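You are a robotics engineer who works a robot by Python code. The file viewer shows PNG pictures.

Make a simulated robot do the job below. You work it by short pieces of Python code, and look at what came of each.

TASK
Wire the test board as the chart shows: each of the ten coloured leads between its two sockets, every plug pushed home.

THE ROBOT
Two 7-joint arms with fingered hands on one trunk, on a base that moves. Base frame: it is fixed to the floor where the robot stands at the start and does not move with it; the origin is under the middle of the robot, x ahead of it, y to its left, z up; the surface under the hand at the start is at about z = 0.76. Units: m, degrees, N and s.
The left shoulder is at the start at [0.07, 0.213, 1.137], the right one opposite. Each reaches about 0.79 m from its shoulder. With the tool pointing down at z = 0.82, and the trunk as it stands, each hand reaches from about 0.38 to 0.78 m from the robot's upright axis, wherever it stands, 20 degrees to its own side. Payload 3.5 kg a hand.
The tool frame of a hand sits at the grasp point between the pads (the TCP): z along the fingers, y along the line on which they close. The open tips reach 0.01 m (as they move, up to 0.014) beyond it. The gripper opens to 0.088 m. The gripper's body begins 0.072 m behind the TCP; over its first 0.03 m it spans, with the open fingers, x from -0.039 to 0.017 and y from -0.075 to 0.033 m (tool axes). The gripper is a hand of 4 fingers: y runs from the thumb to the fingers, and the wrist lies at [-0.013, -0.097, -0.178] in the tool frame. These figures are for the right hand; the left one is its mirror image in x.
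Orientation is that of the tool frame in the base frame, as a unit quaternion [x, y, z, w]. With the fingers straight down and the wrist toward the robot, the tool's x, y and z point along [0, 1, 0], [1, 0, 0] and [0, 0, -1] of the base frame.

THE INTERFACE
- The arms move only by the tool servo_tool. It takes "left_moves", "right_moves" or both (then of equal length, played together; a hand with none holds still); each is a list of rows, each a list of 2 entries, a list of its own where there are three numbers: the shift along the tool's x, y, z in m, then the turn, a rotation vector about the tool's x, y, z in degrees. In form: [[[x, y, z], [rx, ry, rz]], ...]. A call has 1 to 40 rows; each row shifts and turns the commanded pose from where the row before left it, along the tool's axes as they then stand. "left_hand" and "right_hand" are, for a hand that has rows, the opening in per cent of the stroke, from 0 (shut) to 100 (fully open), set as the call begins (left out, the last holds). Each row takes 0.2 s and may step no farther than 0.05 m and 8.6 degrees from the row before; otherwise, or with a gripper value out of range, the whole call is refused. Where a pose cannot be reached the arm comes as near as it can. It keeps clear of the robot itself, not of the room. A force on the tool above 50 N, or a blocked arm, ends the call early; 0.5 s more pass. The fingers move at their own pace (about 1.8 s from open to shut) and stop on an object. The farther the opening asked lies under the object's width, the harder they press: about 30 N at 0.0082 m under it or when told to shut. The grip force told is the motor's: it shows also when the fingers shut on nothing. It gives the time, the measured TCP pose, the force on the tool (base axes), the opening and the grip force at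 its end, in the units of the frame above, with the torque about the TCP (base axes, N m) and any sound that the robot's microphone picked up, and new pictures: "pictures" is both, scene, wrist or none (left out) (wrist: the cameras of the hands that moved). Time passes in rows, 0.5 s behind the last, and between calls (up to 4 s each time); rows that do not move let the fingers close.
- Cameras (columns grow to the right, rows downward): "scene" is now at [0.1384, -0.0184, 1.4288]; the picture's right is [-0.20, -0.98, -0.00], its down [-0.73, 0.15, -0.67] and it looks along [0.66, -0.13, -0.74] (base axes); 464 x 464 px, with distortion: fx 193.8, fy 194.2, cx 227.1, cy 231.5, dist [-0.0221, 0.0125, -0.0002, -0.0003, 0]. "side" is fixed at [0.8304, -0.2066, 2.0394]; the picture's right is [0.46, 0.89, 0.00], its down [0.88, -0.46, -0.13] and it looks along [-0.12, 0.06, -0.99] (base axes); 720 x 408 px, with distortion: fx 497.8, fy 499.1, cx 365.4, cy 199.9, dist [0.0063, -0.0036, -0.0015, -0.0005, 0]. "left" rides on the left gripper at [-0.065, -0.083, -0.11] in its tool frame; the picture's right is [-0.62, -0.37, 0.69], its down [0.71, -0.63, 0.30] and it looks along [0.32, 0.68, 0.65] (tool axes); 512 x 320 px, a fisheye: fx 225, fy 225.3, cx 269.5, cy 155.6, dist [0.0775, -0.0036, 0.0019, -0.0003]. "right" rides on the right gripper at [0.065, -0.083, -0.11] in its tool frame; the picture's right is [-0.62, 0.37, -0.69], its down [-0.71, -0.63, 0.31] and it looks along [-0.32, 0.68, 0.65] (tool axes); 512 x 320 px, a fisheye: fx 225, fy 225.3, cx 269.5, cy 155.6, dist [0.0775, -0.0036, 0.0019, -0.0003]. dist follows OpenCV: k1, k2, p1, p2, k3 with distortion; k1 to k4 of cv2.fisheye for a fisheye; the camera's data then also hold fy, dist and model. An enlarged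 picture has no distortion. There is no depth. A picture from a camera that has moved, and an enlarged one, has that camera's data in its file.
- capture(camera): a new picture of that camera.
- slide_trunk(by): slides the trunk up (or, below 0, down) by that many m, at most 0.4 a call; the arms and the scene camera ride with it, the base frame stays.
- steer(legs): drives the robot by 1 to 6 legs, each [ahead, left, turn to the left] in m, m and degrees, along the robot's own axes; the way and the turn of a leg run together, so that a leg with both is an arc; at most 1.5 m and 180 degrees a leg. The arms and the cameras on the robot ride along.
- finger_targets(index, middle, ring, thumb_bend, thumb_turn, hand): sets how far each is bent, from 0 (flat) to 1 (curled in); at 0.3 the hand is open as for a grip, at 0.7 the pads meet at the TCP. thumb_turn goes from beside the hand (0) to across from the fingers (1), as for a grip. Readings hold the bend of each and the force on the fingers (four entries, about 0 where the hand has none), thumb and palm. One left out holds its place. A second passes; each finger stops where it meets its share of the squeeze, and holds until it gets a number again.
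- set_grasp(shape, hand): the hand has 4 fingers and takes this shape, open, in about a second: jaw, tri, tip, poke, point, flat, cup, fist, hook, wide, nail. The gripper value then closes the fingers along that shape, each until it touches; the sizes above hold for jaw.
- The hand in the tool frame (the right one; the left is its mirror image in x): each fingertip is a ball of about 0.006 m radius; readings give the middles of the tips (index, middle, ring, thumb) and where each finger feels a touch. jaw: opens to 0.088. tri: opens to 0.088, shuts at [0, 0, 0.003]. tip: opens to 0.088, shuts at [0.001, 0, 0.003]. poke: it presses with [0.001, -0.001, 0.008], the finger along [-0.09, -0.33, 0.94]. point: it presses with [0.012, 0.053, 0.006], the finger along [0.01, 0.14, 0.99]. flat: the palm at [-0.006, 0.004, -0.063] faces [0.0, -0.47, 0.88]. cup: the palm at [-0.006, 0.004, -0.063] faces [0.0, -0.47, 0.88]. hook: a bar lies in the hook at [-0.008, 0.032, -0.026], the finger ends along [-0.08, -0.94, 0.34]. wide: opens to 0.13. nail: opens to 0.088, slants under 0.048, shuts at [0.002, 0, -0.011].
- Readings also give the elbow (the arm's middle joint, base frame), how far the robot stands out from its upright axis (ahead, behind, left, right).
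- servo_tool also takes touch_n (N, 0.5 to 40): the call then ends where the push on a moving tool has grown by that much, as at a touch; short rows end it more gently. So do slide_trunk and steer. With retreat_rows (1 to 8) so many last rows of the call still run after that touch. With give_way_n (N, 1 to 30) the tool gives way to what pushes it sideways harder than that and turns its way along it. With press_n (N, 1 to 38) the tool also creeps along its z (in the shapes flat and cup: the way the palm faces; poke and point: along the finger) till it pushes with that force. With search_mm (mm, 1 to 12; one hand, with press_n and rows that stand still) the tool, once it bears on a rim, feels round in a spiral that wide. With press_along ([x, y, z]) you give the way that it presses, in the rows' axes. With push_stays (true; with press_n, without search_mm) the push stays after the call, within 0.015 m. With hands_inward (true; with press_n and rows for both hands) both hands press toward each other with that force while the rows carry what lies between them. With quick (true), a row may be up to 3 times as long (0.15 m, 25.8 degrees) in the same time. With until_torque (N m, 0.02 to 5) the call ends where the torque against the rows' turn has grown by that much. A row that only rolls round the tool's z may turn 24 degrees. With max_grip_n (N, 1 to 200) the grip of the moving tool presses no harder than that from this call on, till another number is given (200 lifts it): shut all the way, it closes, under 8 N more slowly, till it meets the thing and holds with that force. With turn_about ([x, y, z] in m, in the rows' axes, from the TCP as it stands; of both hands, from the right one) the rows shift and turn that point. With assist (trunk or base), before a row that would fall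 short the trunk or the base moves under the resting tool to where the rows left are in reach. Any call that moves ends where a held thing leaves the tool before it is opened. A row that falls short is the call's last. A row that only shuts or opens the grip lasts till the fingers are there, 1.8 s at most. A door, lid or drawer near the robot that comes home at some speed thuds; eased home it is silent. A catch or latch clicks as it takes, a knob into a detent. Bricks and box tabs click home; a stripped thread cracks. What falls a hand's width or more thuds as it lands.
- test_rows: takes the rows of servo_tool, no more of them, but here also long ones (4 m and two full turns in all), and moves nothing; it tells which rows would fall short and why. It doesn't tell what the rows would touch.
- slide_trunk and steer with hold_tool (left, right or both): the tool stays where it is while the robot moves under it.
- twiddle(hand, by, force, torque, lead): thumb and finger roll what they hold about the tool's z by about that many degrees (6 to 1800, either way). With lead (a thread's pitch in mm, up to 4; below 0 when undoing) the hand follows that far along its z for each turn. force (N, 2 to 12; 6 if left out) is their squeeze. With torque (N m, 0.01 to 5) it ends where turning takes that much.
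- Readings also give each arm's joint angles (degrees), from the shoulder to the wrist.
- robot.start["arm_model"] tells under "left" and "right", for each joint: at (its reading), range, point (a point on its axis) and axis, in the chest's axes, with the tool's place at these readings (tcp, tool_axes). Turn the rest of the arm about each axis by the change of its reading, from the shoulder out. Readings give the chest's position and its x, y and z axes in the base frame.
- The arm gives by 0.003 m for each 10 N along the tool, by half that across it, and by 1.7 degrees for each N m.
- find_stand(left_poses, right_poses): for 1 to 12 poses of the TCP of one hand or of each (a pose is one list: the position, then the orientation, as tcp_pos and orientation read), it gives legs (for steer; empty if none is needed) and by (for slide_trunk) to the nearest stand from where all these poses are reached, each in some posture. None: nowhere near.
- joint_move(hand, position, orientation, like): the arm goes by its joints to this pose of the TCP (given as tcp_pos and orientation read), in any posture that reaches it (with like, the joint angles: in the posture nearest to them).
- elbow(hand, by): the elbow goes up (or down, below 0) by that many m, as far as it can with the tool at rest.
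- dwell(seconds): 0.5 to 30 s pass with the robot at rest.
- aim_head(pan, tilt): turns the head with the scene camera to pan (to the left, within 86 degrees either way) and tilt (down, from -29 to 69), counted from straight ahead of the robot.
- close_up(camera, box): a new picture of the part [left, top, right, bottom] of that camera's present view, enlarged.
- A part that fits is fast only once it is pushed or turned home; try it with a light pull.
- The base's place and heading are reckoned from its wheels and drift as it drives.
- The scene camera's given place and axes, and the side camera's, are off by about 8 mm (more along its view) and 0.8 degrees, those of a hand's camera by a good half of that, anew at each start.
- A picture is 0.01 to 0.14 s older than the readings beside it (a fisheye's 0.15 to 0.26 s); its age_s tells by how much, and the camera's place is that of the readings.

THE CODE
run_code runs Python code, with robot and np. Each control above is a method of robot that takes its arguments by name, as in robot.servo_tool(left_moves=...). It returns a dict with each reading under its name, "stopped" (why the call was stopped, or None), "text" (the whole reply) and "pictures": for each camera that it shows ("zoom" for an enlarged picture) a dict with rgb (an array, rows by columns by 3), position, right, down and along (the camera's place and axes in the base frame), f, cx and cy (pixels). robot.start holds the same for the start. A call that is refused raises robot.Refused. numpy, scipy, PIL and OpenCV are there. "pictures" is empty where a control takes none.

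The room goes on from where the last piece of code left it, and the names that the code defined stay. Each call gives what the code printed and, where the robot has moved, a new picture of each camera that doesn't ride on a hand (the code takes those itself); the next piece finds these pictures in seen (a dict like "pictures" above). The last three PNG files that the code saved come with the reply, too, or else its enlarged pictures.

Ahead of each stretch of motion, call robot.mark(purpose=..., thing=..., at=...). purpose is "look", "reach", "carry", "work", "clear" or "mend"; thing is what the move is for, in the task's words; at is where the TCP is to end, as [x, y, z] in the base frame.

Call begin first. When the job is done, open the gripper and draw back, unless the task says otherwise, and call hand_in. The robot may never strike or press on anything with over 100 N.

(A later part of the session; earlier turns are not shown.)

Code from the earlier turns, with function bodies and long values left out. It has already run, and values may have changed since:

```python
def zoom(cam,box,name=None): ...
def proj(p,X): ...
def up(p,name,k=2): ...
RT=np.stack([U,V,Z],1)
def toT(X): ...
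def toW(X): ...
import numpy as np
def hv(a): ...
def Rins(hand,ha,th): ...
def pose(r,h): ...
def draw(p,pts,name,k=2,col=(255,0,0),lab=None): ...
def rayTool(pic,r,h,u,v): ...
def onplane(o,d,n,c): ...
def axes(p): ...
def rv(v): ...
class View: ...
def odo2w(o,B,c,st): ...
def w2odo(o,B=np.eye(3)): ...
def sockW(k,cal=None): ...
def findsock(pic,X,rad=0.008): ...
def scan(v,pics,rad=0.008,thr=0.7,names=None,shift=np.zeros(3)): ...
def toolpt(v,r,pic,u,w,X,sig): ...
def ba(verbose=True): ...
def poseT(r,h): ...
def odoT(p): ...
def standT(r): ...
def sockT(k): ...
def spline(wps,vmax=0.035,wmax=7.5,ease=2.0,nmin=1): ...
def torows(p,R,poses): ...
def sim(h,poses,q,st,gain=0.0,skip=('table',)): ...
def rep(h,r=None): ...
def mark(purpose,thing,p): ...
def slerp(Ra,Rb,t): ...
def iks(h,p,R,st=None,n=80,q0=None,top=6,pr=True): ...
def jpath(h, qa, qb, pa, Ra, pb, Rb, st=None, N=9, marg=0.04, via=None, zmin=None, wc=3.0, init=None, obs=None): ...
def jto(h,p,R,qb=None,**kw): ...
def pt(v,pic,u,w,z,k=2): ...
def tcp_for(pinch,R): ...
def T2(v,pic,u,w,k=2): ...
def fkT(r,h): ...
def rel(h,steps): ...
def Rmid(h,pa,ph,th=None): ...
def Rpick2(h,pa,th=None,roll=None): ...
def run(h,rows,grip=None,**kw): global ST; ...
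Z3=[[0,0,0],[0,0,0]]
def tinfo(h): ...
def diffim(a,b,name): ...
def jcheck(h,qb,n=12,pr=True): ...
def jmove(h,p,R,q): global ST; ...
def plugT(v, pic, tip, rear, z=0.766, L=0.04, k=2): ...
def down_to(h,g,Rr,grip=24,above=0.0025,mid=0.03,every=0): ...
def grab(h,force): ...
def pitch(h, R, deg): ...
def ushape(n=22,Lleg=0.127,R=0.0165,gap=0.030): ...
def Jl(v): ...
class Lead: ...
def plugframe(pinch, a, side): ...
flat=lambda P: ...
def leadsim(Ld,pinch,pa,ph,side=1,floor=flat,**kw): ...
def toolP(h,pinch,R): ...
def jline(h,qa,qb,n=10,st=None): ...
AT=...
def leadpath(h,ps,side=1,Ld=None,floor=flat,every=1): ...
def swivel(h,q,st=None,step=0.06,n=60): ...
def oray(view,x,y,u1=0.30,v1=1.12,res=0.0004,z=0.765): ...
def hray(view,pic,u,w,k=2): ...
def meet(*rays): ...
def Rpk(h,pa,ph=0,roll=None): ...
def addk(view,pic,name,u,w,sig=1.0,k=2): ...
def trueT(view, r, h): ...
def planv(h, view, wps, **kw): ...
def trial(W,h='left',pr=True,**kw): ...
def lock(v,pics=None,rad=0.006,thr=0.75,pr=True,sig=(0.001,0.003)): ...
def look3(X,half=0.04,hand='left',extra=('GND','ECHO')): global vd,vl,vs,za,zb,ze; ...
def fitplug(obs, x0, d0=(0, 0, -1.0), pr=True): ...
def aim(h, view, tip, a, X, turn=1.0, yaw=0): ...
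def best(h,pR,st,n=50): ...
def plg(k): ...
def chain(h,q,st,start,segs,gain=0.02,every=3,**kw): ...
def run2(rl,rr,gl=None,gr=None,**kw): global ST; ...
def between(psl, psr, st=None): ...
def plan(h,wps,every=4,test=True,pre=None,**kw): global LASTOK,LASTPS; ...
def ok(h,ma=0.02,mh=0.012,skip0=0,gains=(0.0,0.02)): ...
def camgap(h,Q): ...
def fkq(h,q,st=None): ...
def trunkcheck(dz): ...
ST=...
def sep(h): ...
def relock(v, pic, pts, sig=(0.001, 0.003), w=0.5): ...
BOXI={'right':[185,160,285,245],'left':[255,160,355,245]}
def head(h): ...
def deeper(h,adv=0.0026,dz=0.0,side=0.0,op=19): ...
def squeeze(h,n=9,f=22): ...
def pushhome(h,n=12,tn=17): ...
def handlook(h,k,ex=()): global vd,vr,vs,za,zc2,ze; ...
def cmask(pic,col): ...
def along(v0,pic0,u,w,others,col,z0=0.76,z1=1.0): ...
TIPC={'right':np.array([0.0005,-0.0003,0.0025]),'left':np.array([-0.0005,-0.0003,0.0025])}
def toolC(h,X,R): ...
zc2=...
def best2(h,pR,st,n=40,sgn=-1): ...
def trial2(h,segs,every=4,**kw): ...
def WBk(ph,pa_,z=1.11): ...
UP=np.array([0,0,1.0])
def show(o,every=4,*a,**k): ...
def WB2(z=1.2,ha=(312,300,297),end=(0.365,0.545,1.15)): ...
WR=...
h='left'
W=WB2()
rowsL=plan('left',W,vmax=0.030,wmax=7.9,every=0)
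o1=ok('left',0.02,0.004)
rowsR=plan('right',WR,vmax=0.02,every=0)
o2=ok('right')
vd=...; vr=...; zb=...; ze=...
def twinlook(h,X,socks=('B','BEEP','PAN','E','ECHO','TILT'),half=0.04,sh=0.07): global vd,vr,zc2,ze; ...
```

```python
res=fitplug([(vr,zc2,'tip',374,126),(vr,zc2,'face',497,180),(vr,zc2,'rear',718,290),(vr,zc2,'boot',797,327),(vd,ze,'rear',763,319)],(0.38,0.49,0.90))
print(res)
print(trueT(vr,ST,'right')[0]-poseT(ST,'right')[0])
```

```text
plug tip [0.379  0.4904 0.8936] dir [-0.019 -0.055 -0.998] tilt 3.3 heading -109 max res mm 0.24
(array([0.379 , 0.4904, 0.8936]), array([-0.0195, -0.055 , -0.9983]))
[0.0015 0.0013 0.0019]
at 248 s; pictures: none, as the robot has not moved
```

```python
tipB,aB=res
Xb=tipB-aB*0.045
h='right'; Rr=Rins(h,70,47)
W=[toolC(h,Xb-hv(70)*0.028+0.002*UP,Rr),toolC(h,Xb,Rr)]
rows=planv(h,vr,W,vmax=0.014,every=0)
if ok(h):
    mark('reach','black lead, second plug',W[-1][0])
    run(h,rows,grip=24); tinfo('left')
    def handzoom(h,X,sh=0.05,socks=('B','BEEP','PAN','E','ECHO','TILT','GND','AIM','CAM','G')):
        global vr,vd,zc2,ze
        vr=View(h); f=vr.fix(vr.full); n=0
        for k in socks:
            px=np.ravel(proj(f,sockW(k)))
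            if 15<px[0]<497 and 15<px[1]<305 and n<6: vr.zoomat(sockW(k),0.025); n+=1
        zc2=zoom(h,BOXI[h]); vr.z.append(zc2); lock(vr)
        vd=View('side'); vd.zoomat(toW(np.array([0.38,0.46,0.8])),0.13); ze=vd.zoomat(toW(np.array(X)),sh); lock(vd)
        up(zc2,'b.png',2); up(ze,'c.png',2)
    handzoom(h,Xb)
```

```text
gain 0.0 arm 0.140 chart @6 hand 0.082 gus @0 maxerr 0.000 end q [ 112   15   13   85  -50  -50 -148]
gain 0.02 arm 0.140 chart @6 hand 0.082 gus @0 maxerr 0.000 end q [ 112   15   13   85  -50  -50 -148]
7 rows: every row is in reach
right stop: None T [0.3778 0.4909 0.9374] F [0.  0.  0.2] w 0.0211 grip 0.2 q [ 114   14   11   87  -50  -48 -148] el [0.26 0.25 1.27] zc 1.1818
    {'left_touch': [[-0.0003, 0.0053, 0.0033], None, None, [0.0, -0.0043, 0.0033]], "right joints allow a turn about the tool's z of": [170.0, -40.0]}
  pinch [0.3643 0.5433 1.1507] ff [3.7, 0.0, 0.1, 0.0, 3.7, 0.0] tips [-0.0012, 0.0098, 0.0032] [-0.0007, -0.0091, 0.003] touch [[-0.0003, 0.0053, 0.0033], None, None, [0.0, -0.0043, 0.0033]] depth [0.0024, None, None, 0.0023]
right locked on ['A', 'B', 'C', 'BEEP', 'PAN', 'E', 'ECHO', 'GND'] err mm 0.06 d [-0.4 -1.1  1.1] [-0.01  0.19  0.07]
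side locked on ['GND', 'A', 'BAT-', 'AIM', 'CATCH', 'TRIG', 'ECHO', 'PAN', 'TILT', 'CAM'] err mm 0.08 d [0.  0.  0.3] [ 0.   -0.01  0.01]
at 249 s; pictures: scene, side, b.png, c.png
```

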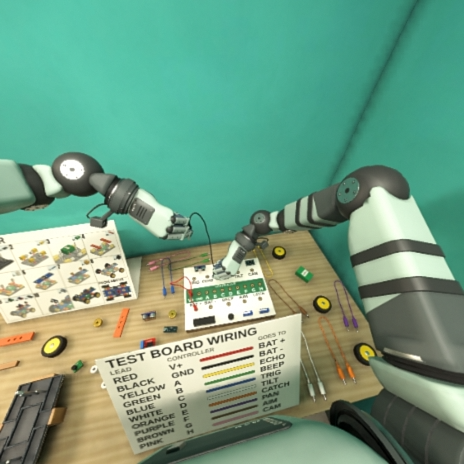

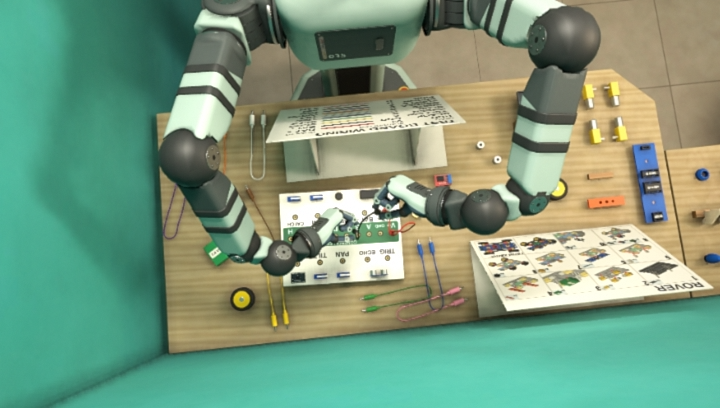

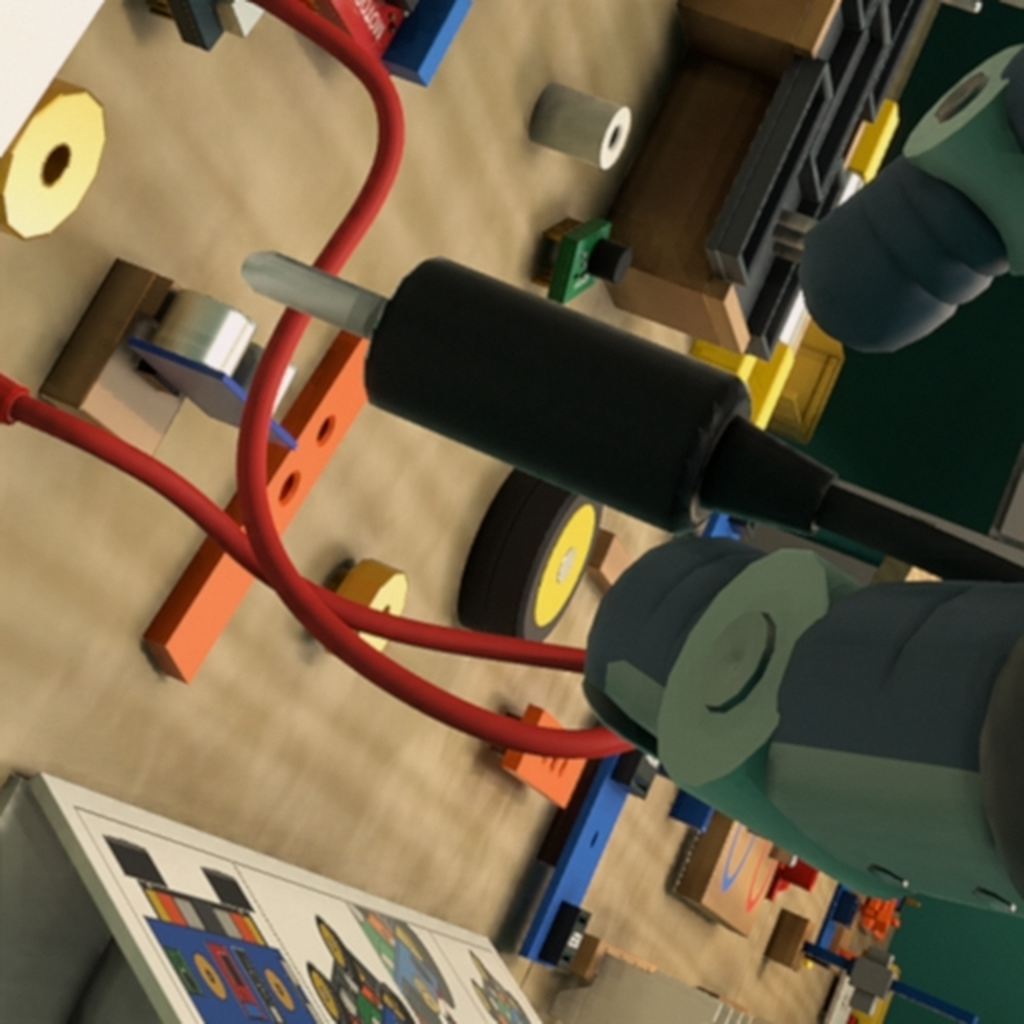

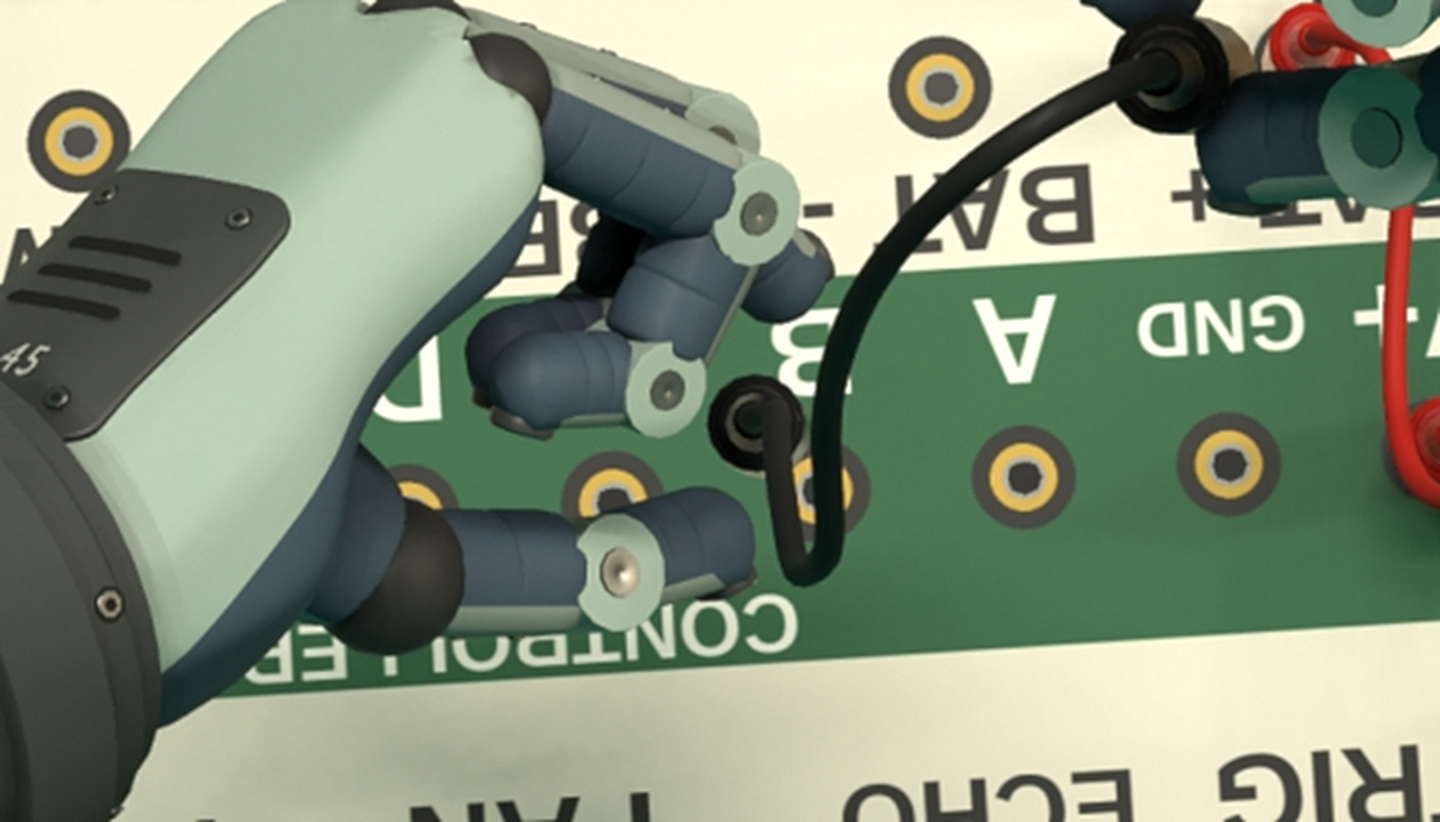

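```python
tipB,aB=fitplug([(vr,zc2,'tip',243,265),(vr,zc2,'face',398,322),(vr,zc2,'rear',712,460),(vr,zc2,'boot',826,503),(vd,ze,'rear',757,422)],(0.38,0.49,0.90))
def offs(h,view,X):
    p,R=trueT(view,ST,h); c=p+R@TIPC[h]; d=X-c; hd=head(h)
    print('tipcentre',c,'off fwd %.1f left %.1f up %.1f'%(1000*d@hv(hd),1000*d@hv(hd+90),1000*d[2])); return d
d=offs('right',vr,tipB-aB*0.045)
print(pt(vd,ze,785,275,0.9385),pt(vd,ze,705,540,0.9385))
```

```text
plug tip [0.3798 0.4935 0.8929] dir [-0.012 -0.047 -0.999] tilt 2.8 heading -104 max res mm 0.45
tipcentre [0.3783 0.4909 0.9363] off fwd 5.2 left -0.3 up 1.5
[0.3634 0.5005 0.9385] [0.3943 0.4878 0.9385]
at 249 s; pictures: none, as the robot has not moved
```

```python
h='right'
run(h,rel(h,[tuple(hv(70)*0.002+0.0005*UP)])+[Z3]*2)
handzoom(h,Xb)
print(zc2.get('age_s'),ze.get('age_s'))
```

```text
right stop: None T [0.3779 0.4934 0.9389] F [-0.43   -0.8156 -0.2   ] w 0.0211 grip 0.2 q [ 114   14   12   87  -50  -49 -148] el [0.26 0.25 1.27] zc 1.1818
    {'left_mean force': [0.12, 0.19, -0.43], 'left_touch': [[0.0004, 0.0064, 0.004], None, None, [0.0008, -0.0049, 0.0043]], 'right_mean force': [-0.01, -0.5, 0.08], "right joints allow a turn about the tool's z of": [170.0, -40.0]}
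right locked on ['A', 'B', 'C', 'BEEP', 'PAN', 'E', 'ECHO', 'GND'] err mm 0.05 d [1.4 0.2 0.2] [ 0.    0.12 -0.09]
side locked on ['GND', 'A', 'H', 'BAT-', 'AIM', 'CATCH', 'TRIG', 'ECHO', 'PAN', 'TILT'] err mm 0.09 d [0.  0.  0.1] [ 0.   -0.01  0.01]
0.19 0.105
at 250 s; pictures: scene, side, b.png, c.png
```

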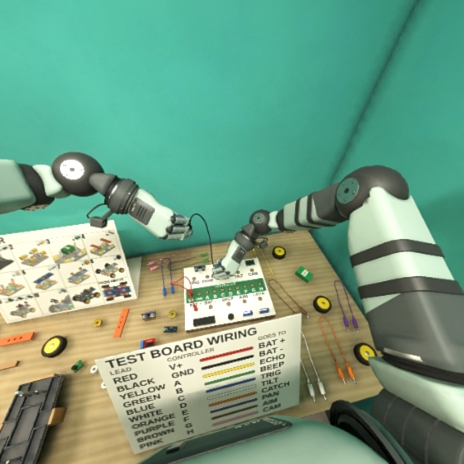

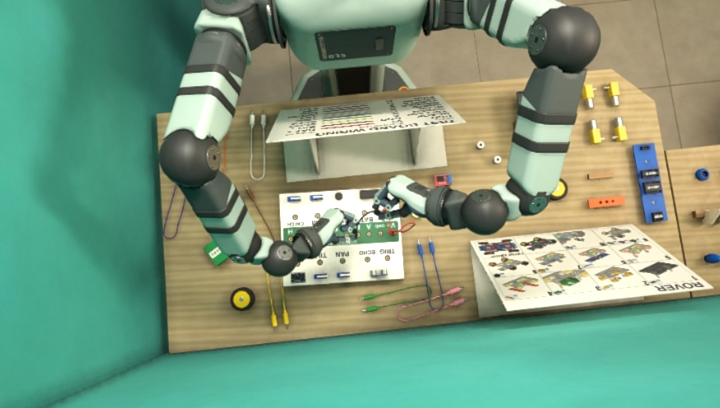

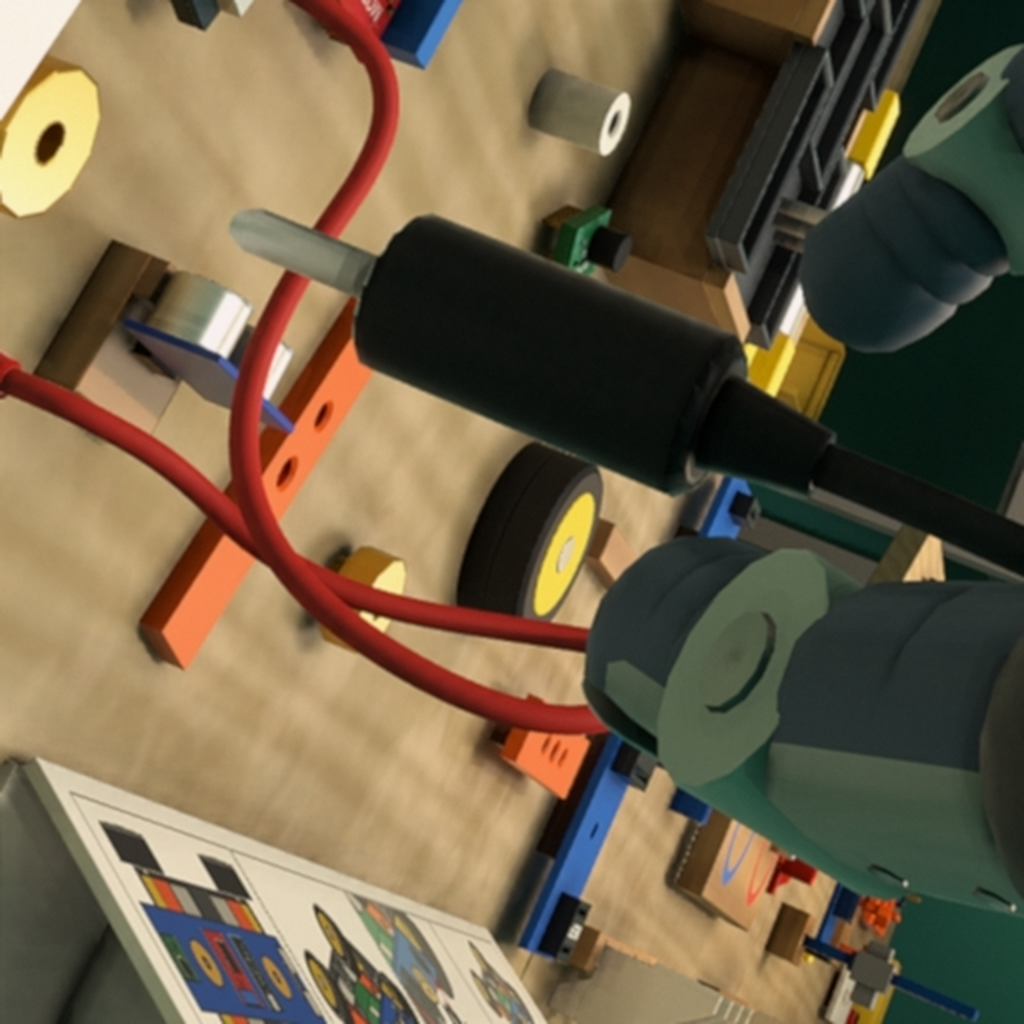

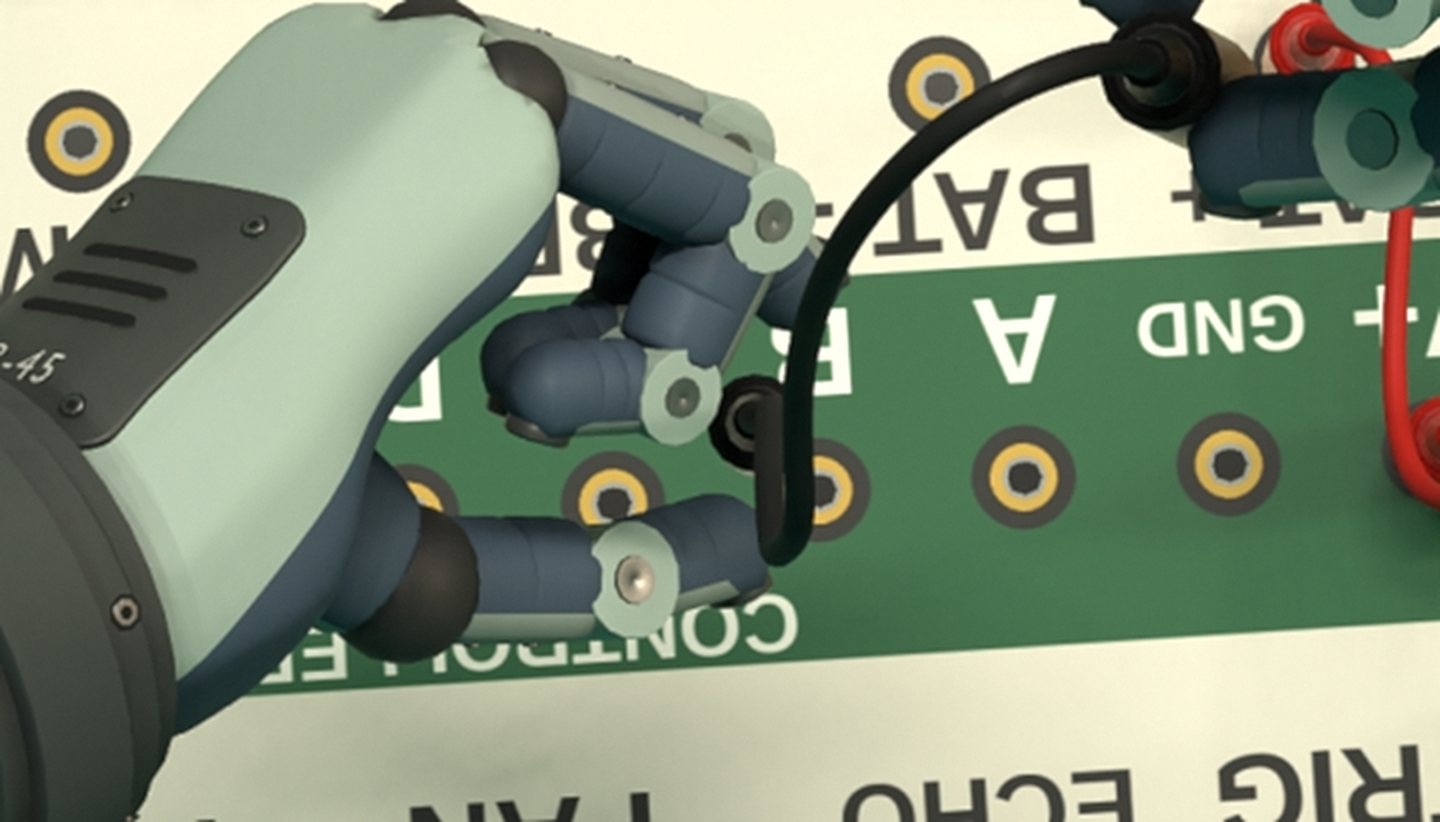

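```python
mark('reach','black lead, second plug',poseT(ST,'right')[0])
run('right',[Z3]*6,grip=4.5,max_grip_n=14); tinfo('right'); tinfo('left')
handzoom('right',Xb)
zb=zoom('left',BOXI['left']); up(zb,'a.png',1)
```

```text
right stop: None T [0.3779 0.4933 0.9388] F [-0.4474 -0.4998  0.1   ] w 0.0044 grip 0.0 q [ 114   14   12   87  -50  -49 -148] el [0.26 0.25 1.27] zc 1.1818
    {'left_mean force': [-0.01, -0.01, -0.14], 'left_touch': [[-0.0001, 0.0064, 0.0049], None, None, [0.0007, -0.0061, 0.0032]], 'right_mean force': [0.12, -0.01, 0.03], "right joints allow a turn about the tool's z of": [170.0, -40.0]}
  pinch [0.3792 0.4959 0.9361] ff [0.2, 0.0, 0.0, 0.0, 0.3, 0.0] tips [0.0007, 0.0085, 0.0037] [0.0001, -0.0084, 0.0025] touch None depth None
  pinch [0.3643 0.5432 1.1507] ff [3.8, 0.1, 0.1, 0.0, 3.6, 0.1] tips [-0.0012, 0.0098, 0.0032] [-0.0008, -0.0092, 0.002] touch [[-0.0001, 0.0064, 0.0049], None, None, [0.0007, -0.0061, 0.0032]] depth [0.0034, None, None, 0.0017]
right locked on ['A', 'B', 'C', 'BEEP', 'PAN', 'E', 'ECHO', 'GND'] err mm 0.05 d [1.5 0.3 0.3] [ 0.02  0.12 -0.08]
side locked on ['GND', 'A', 'H', 'BAT-', 'AIM', 'CATCH', 'TRIG', 'ECHO', 'PAN', 'TILT'] err mm 0.07 d [ 0.  -0.   0.1] [ 0.   -0.01  0.02]
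at 252 s; pictures: scene, side, b.png, c.png, a.png
```

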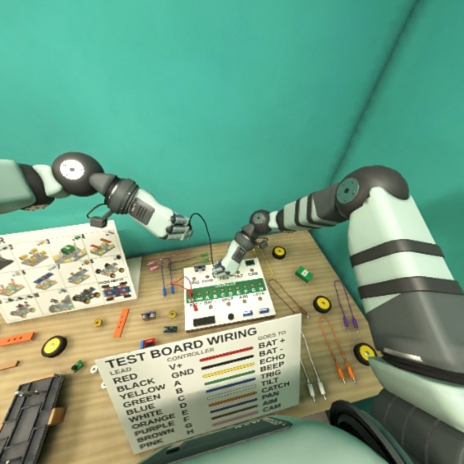

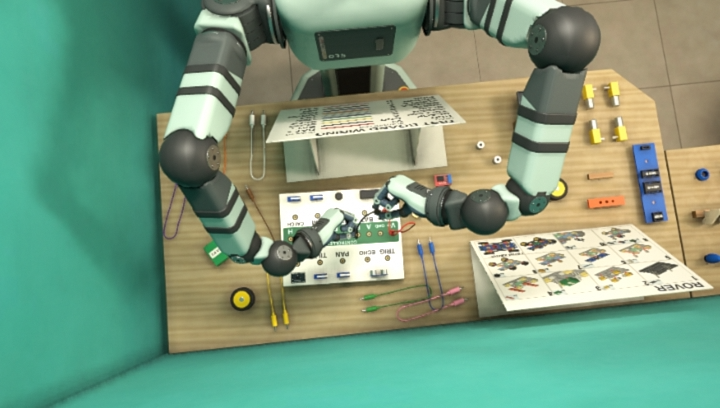

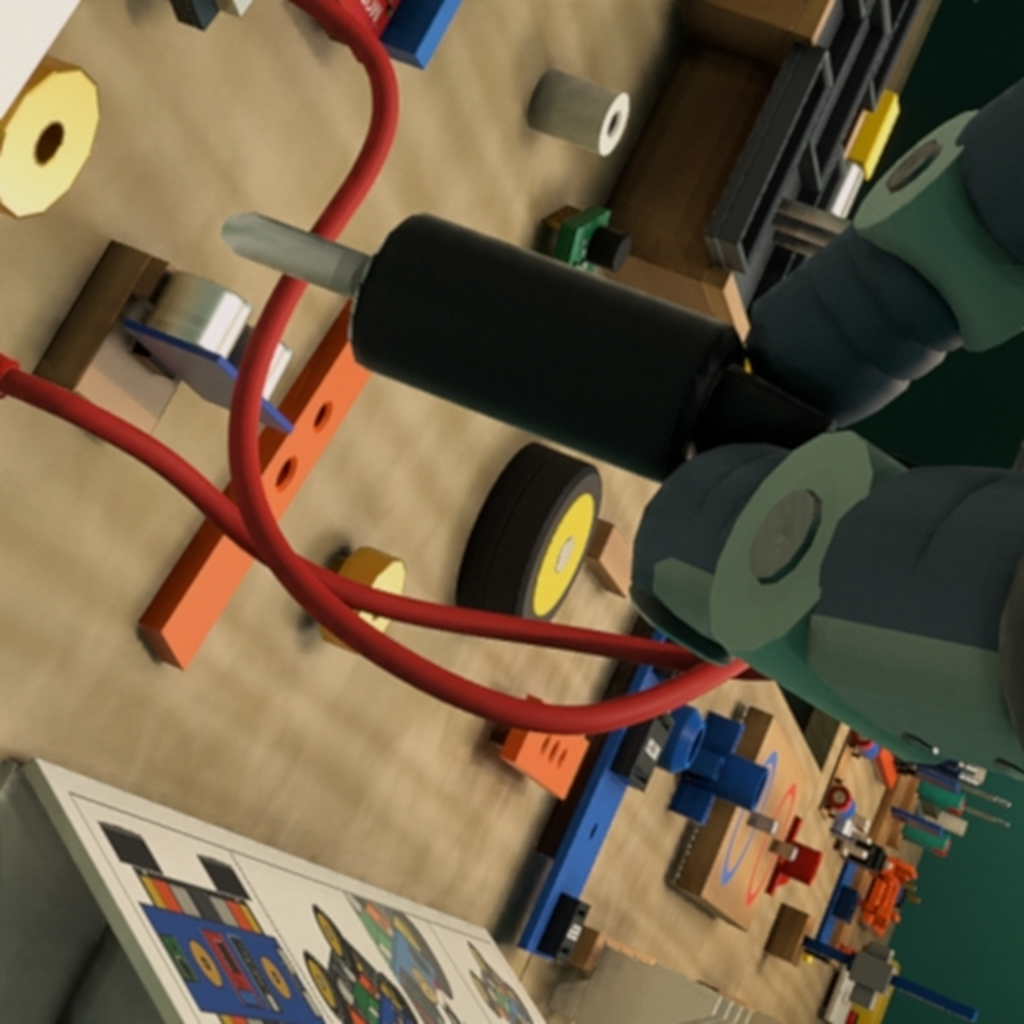

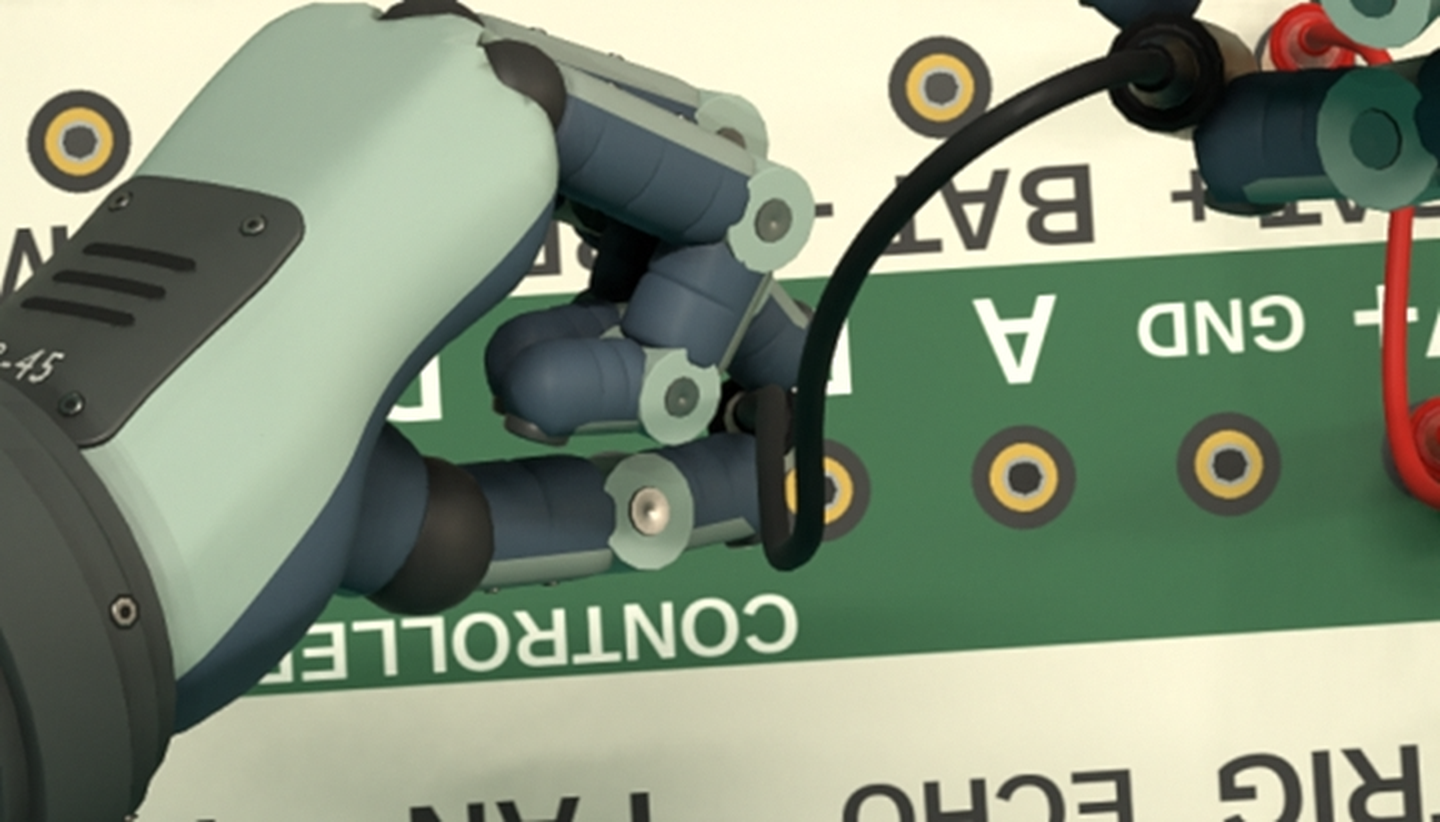

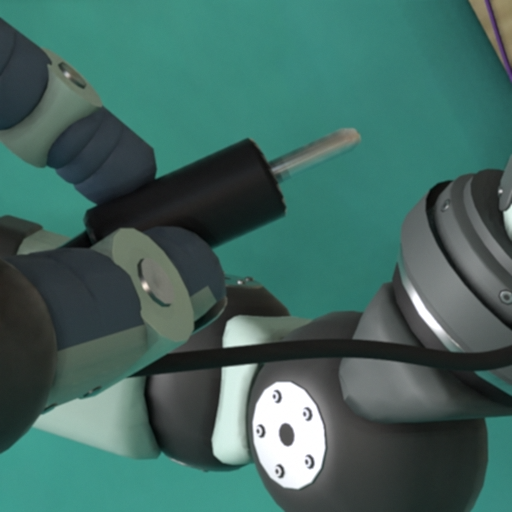

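```python
def inhand(h,view,pic,pts,y0=0.0003,k=2):
    p,R=trueT(view,ST,h); out={}
    for n,(u,w) in pts.items():
        o,d=hray(view,pic,u,w,k); o=toT(o); d=RT.T@d
        ot=R.T@(o-p); dt=R.T@d; t=(y0-ot[1])/dt[1]; out[n]=ot+t*dt
    return out
vl=View('left'); zb=zoom('left',BOXI['left'])
o=inhand('left',vl,zb,{'tip':(722,268),'face':(535,352),'rear':(205,470)}); print(o)
aL=o['tip']-o['rear']; print(np.linalg.norm(aL)); aL/=np.linalg.norm(aL); print(aL,AT['left'],np.degrees(np.arccos(aL@AT['left'])))
tp,aa=fitplug([(vl,zb,'tip',722,268),(vl,zb,'face',535,352),(vl,zb,'rear',205,470),(vd,ze,'rear',1167,75),(vd,ze,'boot',1155,66)],(0.36,0.54,1.12))
p,R=poseT(ST,'left'); print(R.T@(tp-p),R.T@aa)
```

```text
{'tip': array([-0.0242,  0.0003,  0.0257]), 'face': array([-0.0121,  0.0003,  0.0164]), 'rear': array([ 0.0058,  0.0003, -0.0018])}
0.0406994992502906
[-0.738   0.      0.6748] [-0.7314  0.      0.682 ] 0.5578787764772416
plug tip [0.3639 0.5485 1.1208] dir [-0.022  0.19  -0.982] tilt 11.0 heading 96 max res mm 1.18
[-0.0252 -0.0026  0.0207] [-0.841  -0.075   0.5358]
at 252 s; pictures: 768_zoom.png
```

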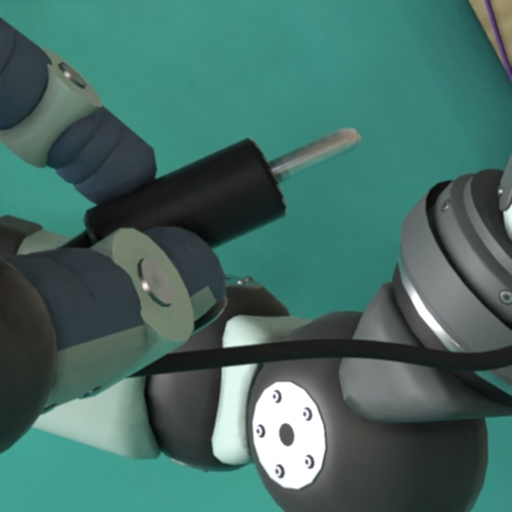

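```python
tipL=np.array([-0.0248,-0.0015,0.0220])
def toolTip(tipt,X,R): return (np.array(X,float)-R@tipt,R)
S=sockT('BAT-'); print(S)
RL=Rins('left',300,54)
WL=[toolTip(tipL,(0.350,0.540,1.02),Rins('left',298,50)),toolTip(tipL,S+np.array([0.002,0.002,0.10]),RL),toolTip(tipL,S+0.04*UP,RL),toolTip(tipL,S+0.009*UP,RL)]
rowsL=plan('left',WL,vmax=0.026,every=3); psl=LASTPS; o1=ok('left',0.02,0.008)
WR=[toolC('right',(0.40,0.475,0.925),Rins('right',68,36)),toolC('right',(0.418,0.455,0.895),Rins('right',65,24))]
rowsR=plan('right',WR,vmax=0.008,every=3); psr=LASTPS; o2=ok('right')
between(psl,psr)
```

```text
[0.3281 0.5228 0.7975]
gain 0.0 arm 0.085 plugs @14 hand 0.011 plugs @14 maxerr 0.000 end q [ 100    4    2   94  -60  -17 -159]
   0 [0.362 0.545 1.147] q [ 142   14   12   95  -62  -48 -116] e 0.000 arm 0.173 chart hand 0.191 chart self 0.07
   3 [0.352 0.542 1.081] q [ 138   16   13  104  -51  -42 -134] e 0.000 arm 0.173 chart hand 0.142 chart self 0.07
   6 [0.34  0.535 1.009] q [ 129   16   13  109  -45  -33 -149] e 0.000 arm 0.163 chart hand 0.100 chart self 0.08
   9 [0.328 0.527 0.938] q [ 117   13   10  108  -48  -24 -158] e 0.000 arm 0.117 chart hand 0.090 gus self 0.08
   12 [0.325 0.525 0.864] q [ 104    7    5   99  -56  -19 -160] e 0.000 arm 0.096 gus hand 0.035 plugs self 0.07
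   14 [0.325 0.525 0.84 ] q [ 100    5    3   94  -58  -18 -160] e 0.000 arm 0.085 plugs hand 0.011 plugs self 0.07
gain 0.02 arm 0.085 plugs @14 hand 0.011 plugs @14 maxerr 0.000 end q [ 100    5    3   94  -58  -18 -160]
15 rows: every row is in reach
gain 0.0 arm 0.122 wallB @11 hand 0.082 partsF @11 maxerr 0.000 end q [ 107    9   14   68  -39  -62 -132]
   0 [0.379 0.492 0.938] q [ 113   14   13   85  -49  -50 -147] e 0.000 arm 0.140 chart hand 0.107 plugs self 0.08
   3 [0.393 0.48  0.932] q [ 112   13   14   80  -45  -54 -142] e 0.000 arm 0.138 chart hand 0.102 plugs self 0.08
   6 [0.406 0.468 0.92 ] q [ 111   12   15   75  -41  -58 -138] e 0.000 arm 0.135 chart hand 0.102 plugs self 0.08
   9 [0.415 0.458 0.904] q [ 108   10   15   70  -38  -62 -135] e 0.000 arm 0.126 wallB hand 0.088 partsF self 0.08
   11 [0.417 0.455 0.897] q [ 107   10   15   68  -36  -63 -134] e 0.000 arm 0.122 wallB hand 0.082 partsF self 0.08
gain 0.02 arm 0.122 wallB @11 hand 0.082 partsF @11 maxerr 0.000 end q [ 107   10   15   68  -36  -63 -134]
12 rows: every row is in reach
arms apart 0.054 @7
at 252 s; pictures: scene, side
```

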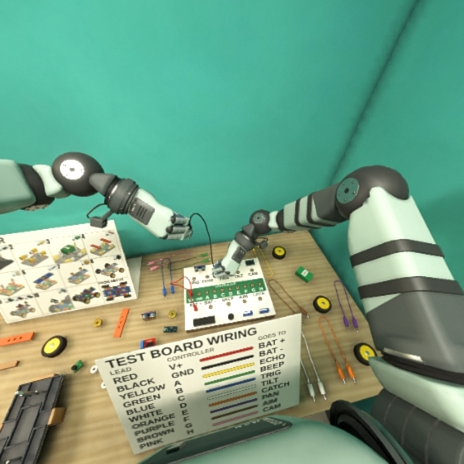

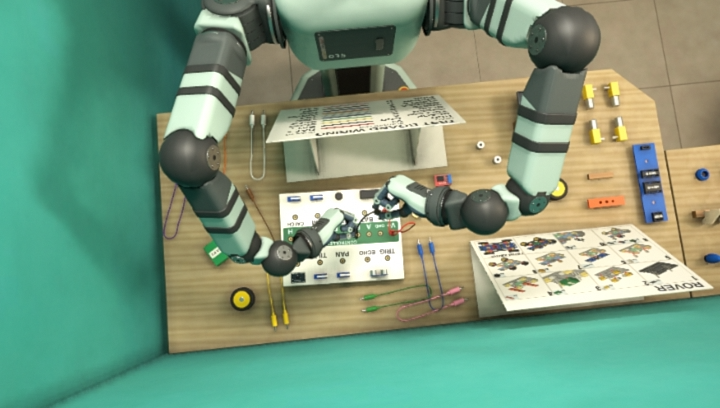

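```python
run('right',[Z3]*3,grip=0,max_grip_n=8); tinfo('right')
if min(ST['right_finger forces'][0],ST['right_finger forces'][4])>0.8:
    rowsL=plan('left',WL,vmax=0.026,every=0); o1=ok('left',0.02,0.008)
    rowsR=plan('right',WR,vmax=0.008,every=0); o2=ok('right')
    if o1 and o2:
        mark('carry','black lead to BAT-',WL[-1][0])
        run2(rowsL+[Z3]*2,rowsR); tinfo('left'); tinfo('right')
        handzoom('left',S+0.03*UP,sh=0.09,socks=('BAT-','BEEP','AIM','B','D','CATCH','F'))
        vs=View('scene'); za=vs.zoomat(toW(np.array([0.38,0.52,0.86])),0.16); up(za,'a.png',2)
```

```text
right stop: None T [0.3779 0.4933 0.9388] F [ 0.8543  0.0156 -0.8   ] w 0.0 grip 4.6 q [ 114   14   12   87  -50  -49 -148] el [0.26 0.25 1.27] zc 1.1818
    {'left_mean force': [-0.13, -0.24, -0.02], 'left_touch': [[0.001, 0.0064, 0.0035], None, None, [0.0002, -0.005, 0.002]], 'right_mean force': [-0.21, -0.16, 0.01], "right joints allow a turn about the tool's z of": [170.0, -40.0]}
  pinch [0.3792 0.4959 0.9361] ff [0.0, 0.0, 0.0, 0.0, 0.0, 0.1] tips [0.0021, 0.001, 0.0029] [-0.004, -0.0021, 0.0009] touch None depth None
at 253 s; pictures: scene, side
```

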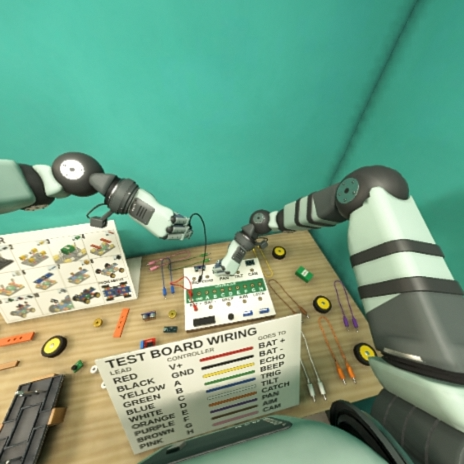

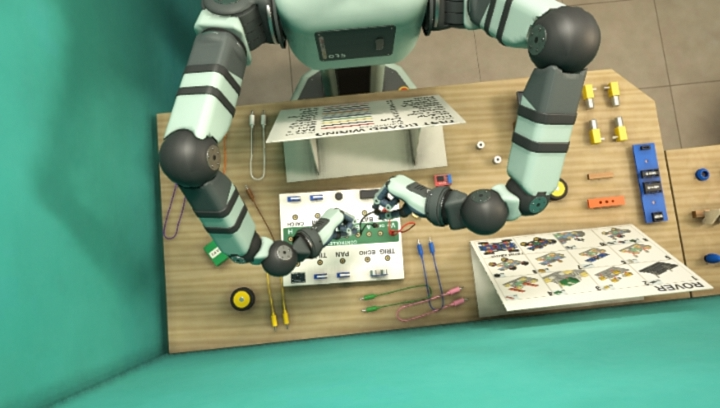

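```python
twinlook('right',(0.385,0.51,0.925),half=0.045)
zb=zoom('left',BOXI['left']); up(zb,'a.png',1)
```

```text
right locked on ['A', 'B', 'C', 'BEEP', 'PAN', 'E', 'ECHO'] err mm 0.04 d [1.3 0.2 0.2] [ 0.05  0.08 -0.14]
side locked on ['GND', 'A', 'H', 'BAT-', 'AIM', 'CATCH', 'TRIG', 'PAN', 'TILT', 'ECHO'] err mm 0.09 d [0. 0. 0.] [ 0.   -0.    0.04]
at 257 s; pictures: b.png, c.png, a.png
```

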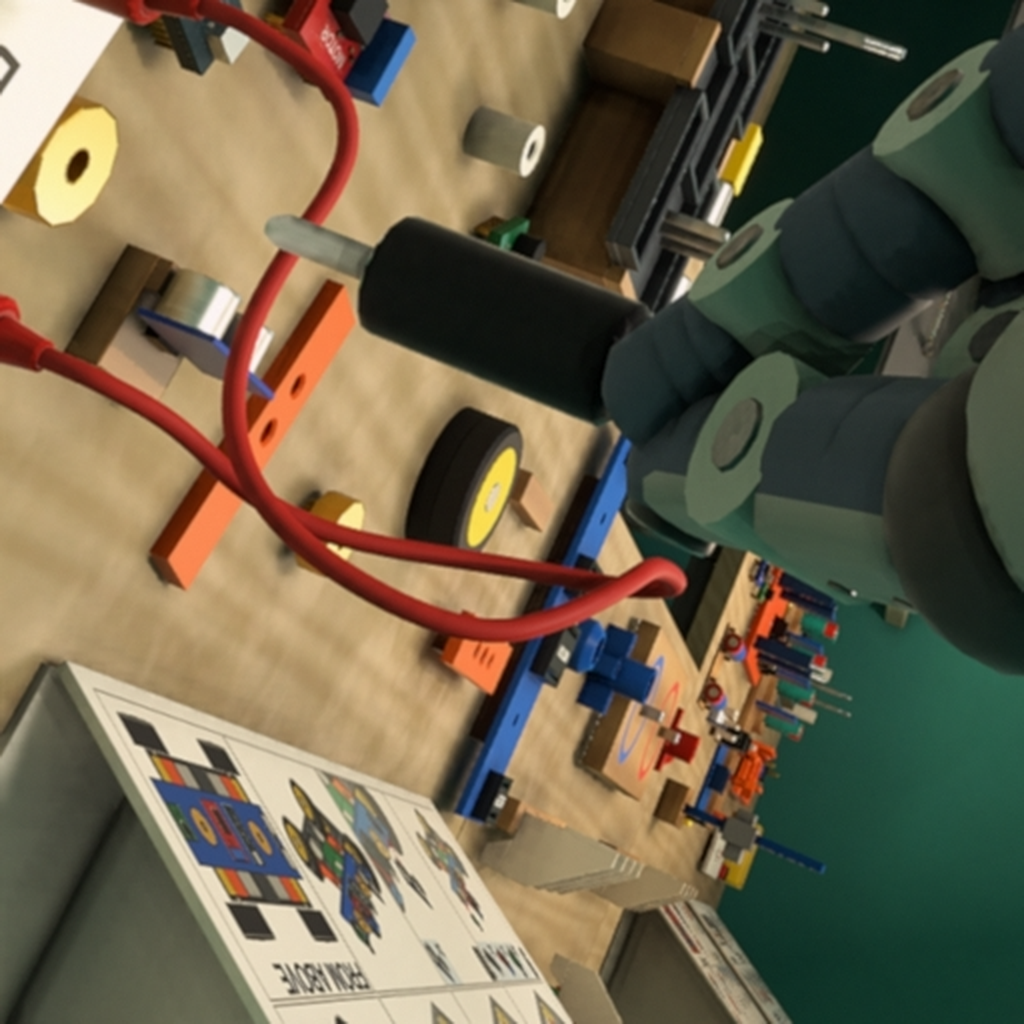

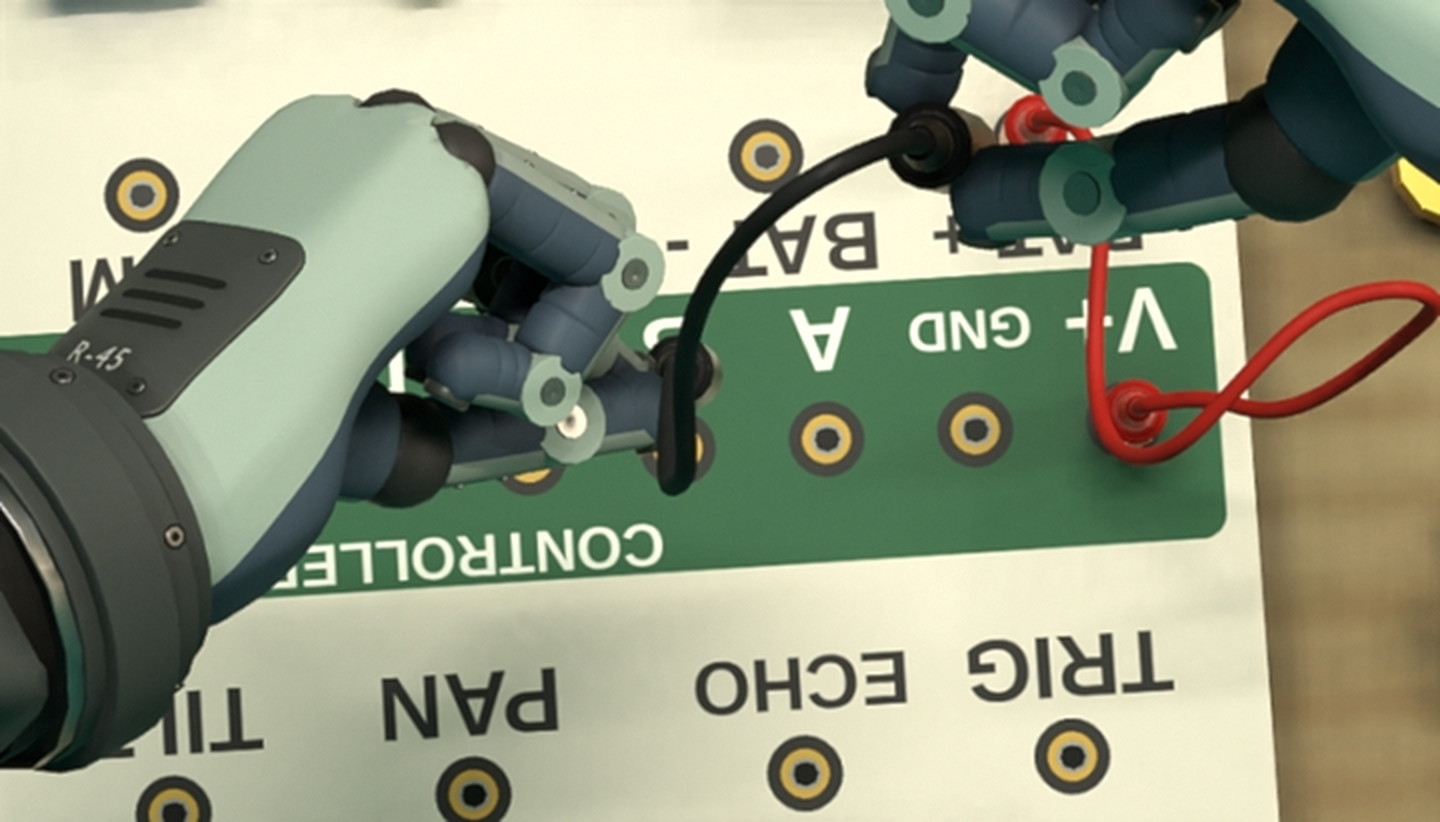

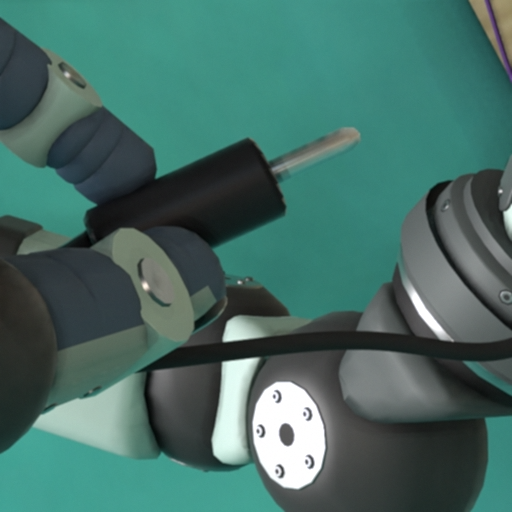

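```python
h='right'
mark('mend','black lead, second plug',poseT(ST,h)[0]-0.016*UP)
run(h,[Z3]*3+rel(h,[(0,0,-0.004),(0,0,-0.006),(0,0,-0.005),(0,0,-0.001)])+[Z3]*2,grip=26); tinfo('left')
handzoom('right',Xb)
```

```text
right stop: None T [0.3786 0.4936 0.9228] F [ 0.3139 -0.5211 -0.7   ] w 0.0216 grip 0.1 q [ 111   14   12   85  -50  -48 -149] el [0.26 0.26 1.26] zc 1.1818
    {'left_mean force': [-0.03, -0.38, -0.35], 'left_touch': [[0.0, 0.0063, 0.0038], None, None, [-0.0001, -0.0051, 0.0024]], 'right_mean force': [-0.04, -0.09, 0.22], "right joints allow a turn about the tool's z of": [170.0, -40.0]}
  pinch [0.3643 0.5432 1.1507] ff [3.9, 0.1, 0.0, 0.0, 3.6, 0.1] tips [-0.0012, 0.0098, 0.0032] [-0.0008, -0.0092, 0.002] touch [[0.0, 0.0063, 0.0038], None, None, [-0.0001, -0.0051, 0.0024]] depth [0.0025, None, None, 0.0017]
right locked on ['A', 'B', 'C', 'BEEP', 'PAN', 'D', 'E', 'ECHO', 'GND'] err mm 0.05 d [1.  1.7 1.6] [ 0.01  0.22 -0.13]
side locked on ['GND', 'A', 'C', 'H', 'BAT-', 'AIM', 'CATCH', 'TRIG', 'ECHO', 'PAN', 'TILT'] err mm 0.06 d [0.  0.  0.2] [ 0.   -0.01  0.02]
at 260 s; pictures: scene, side, b.png, c.png
```

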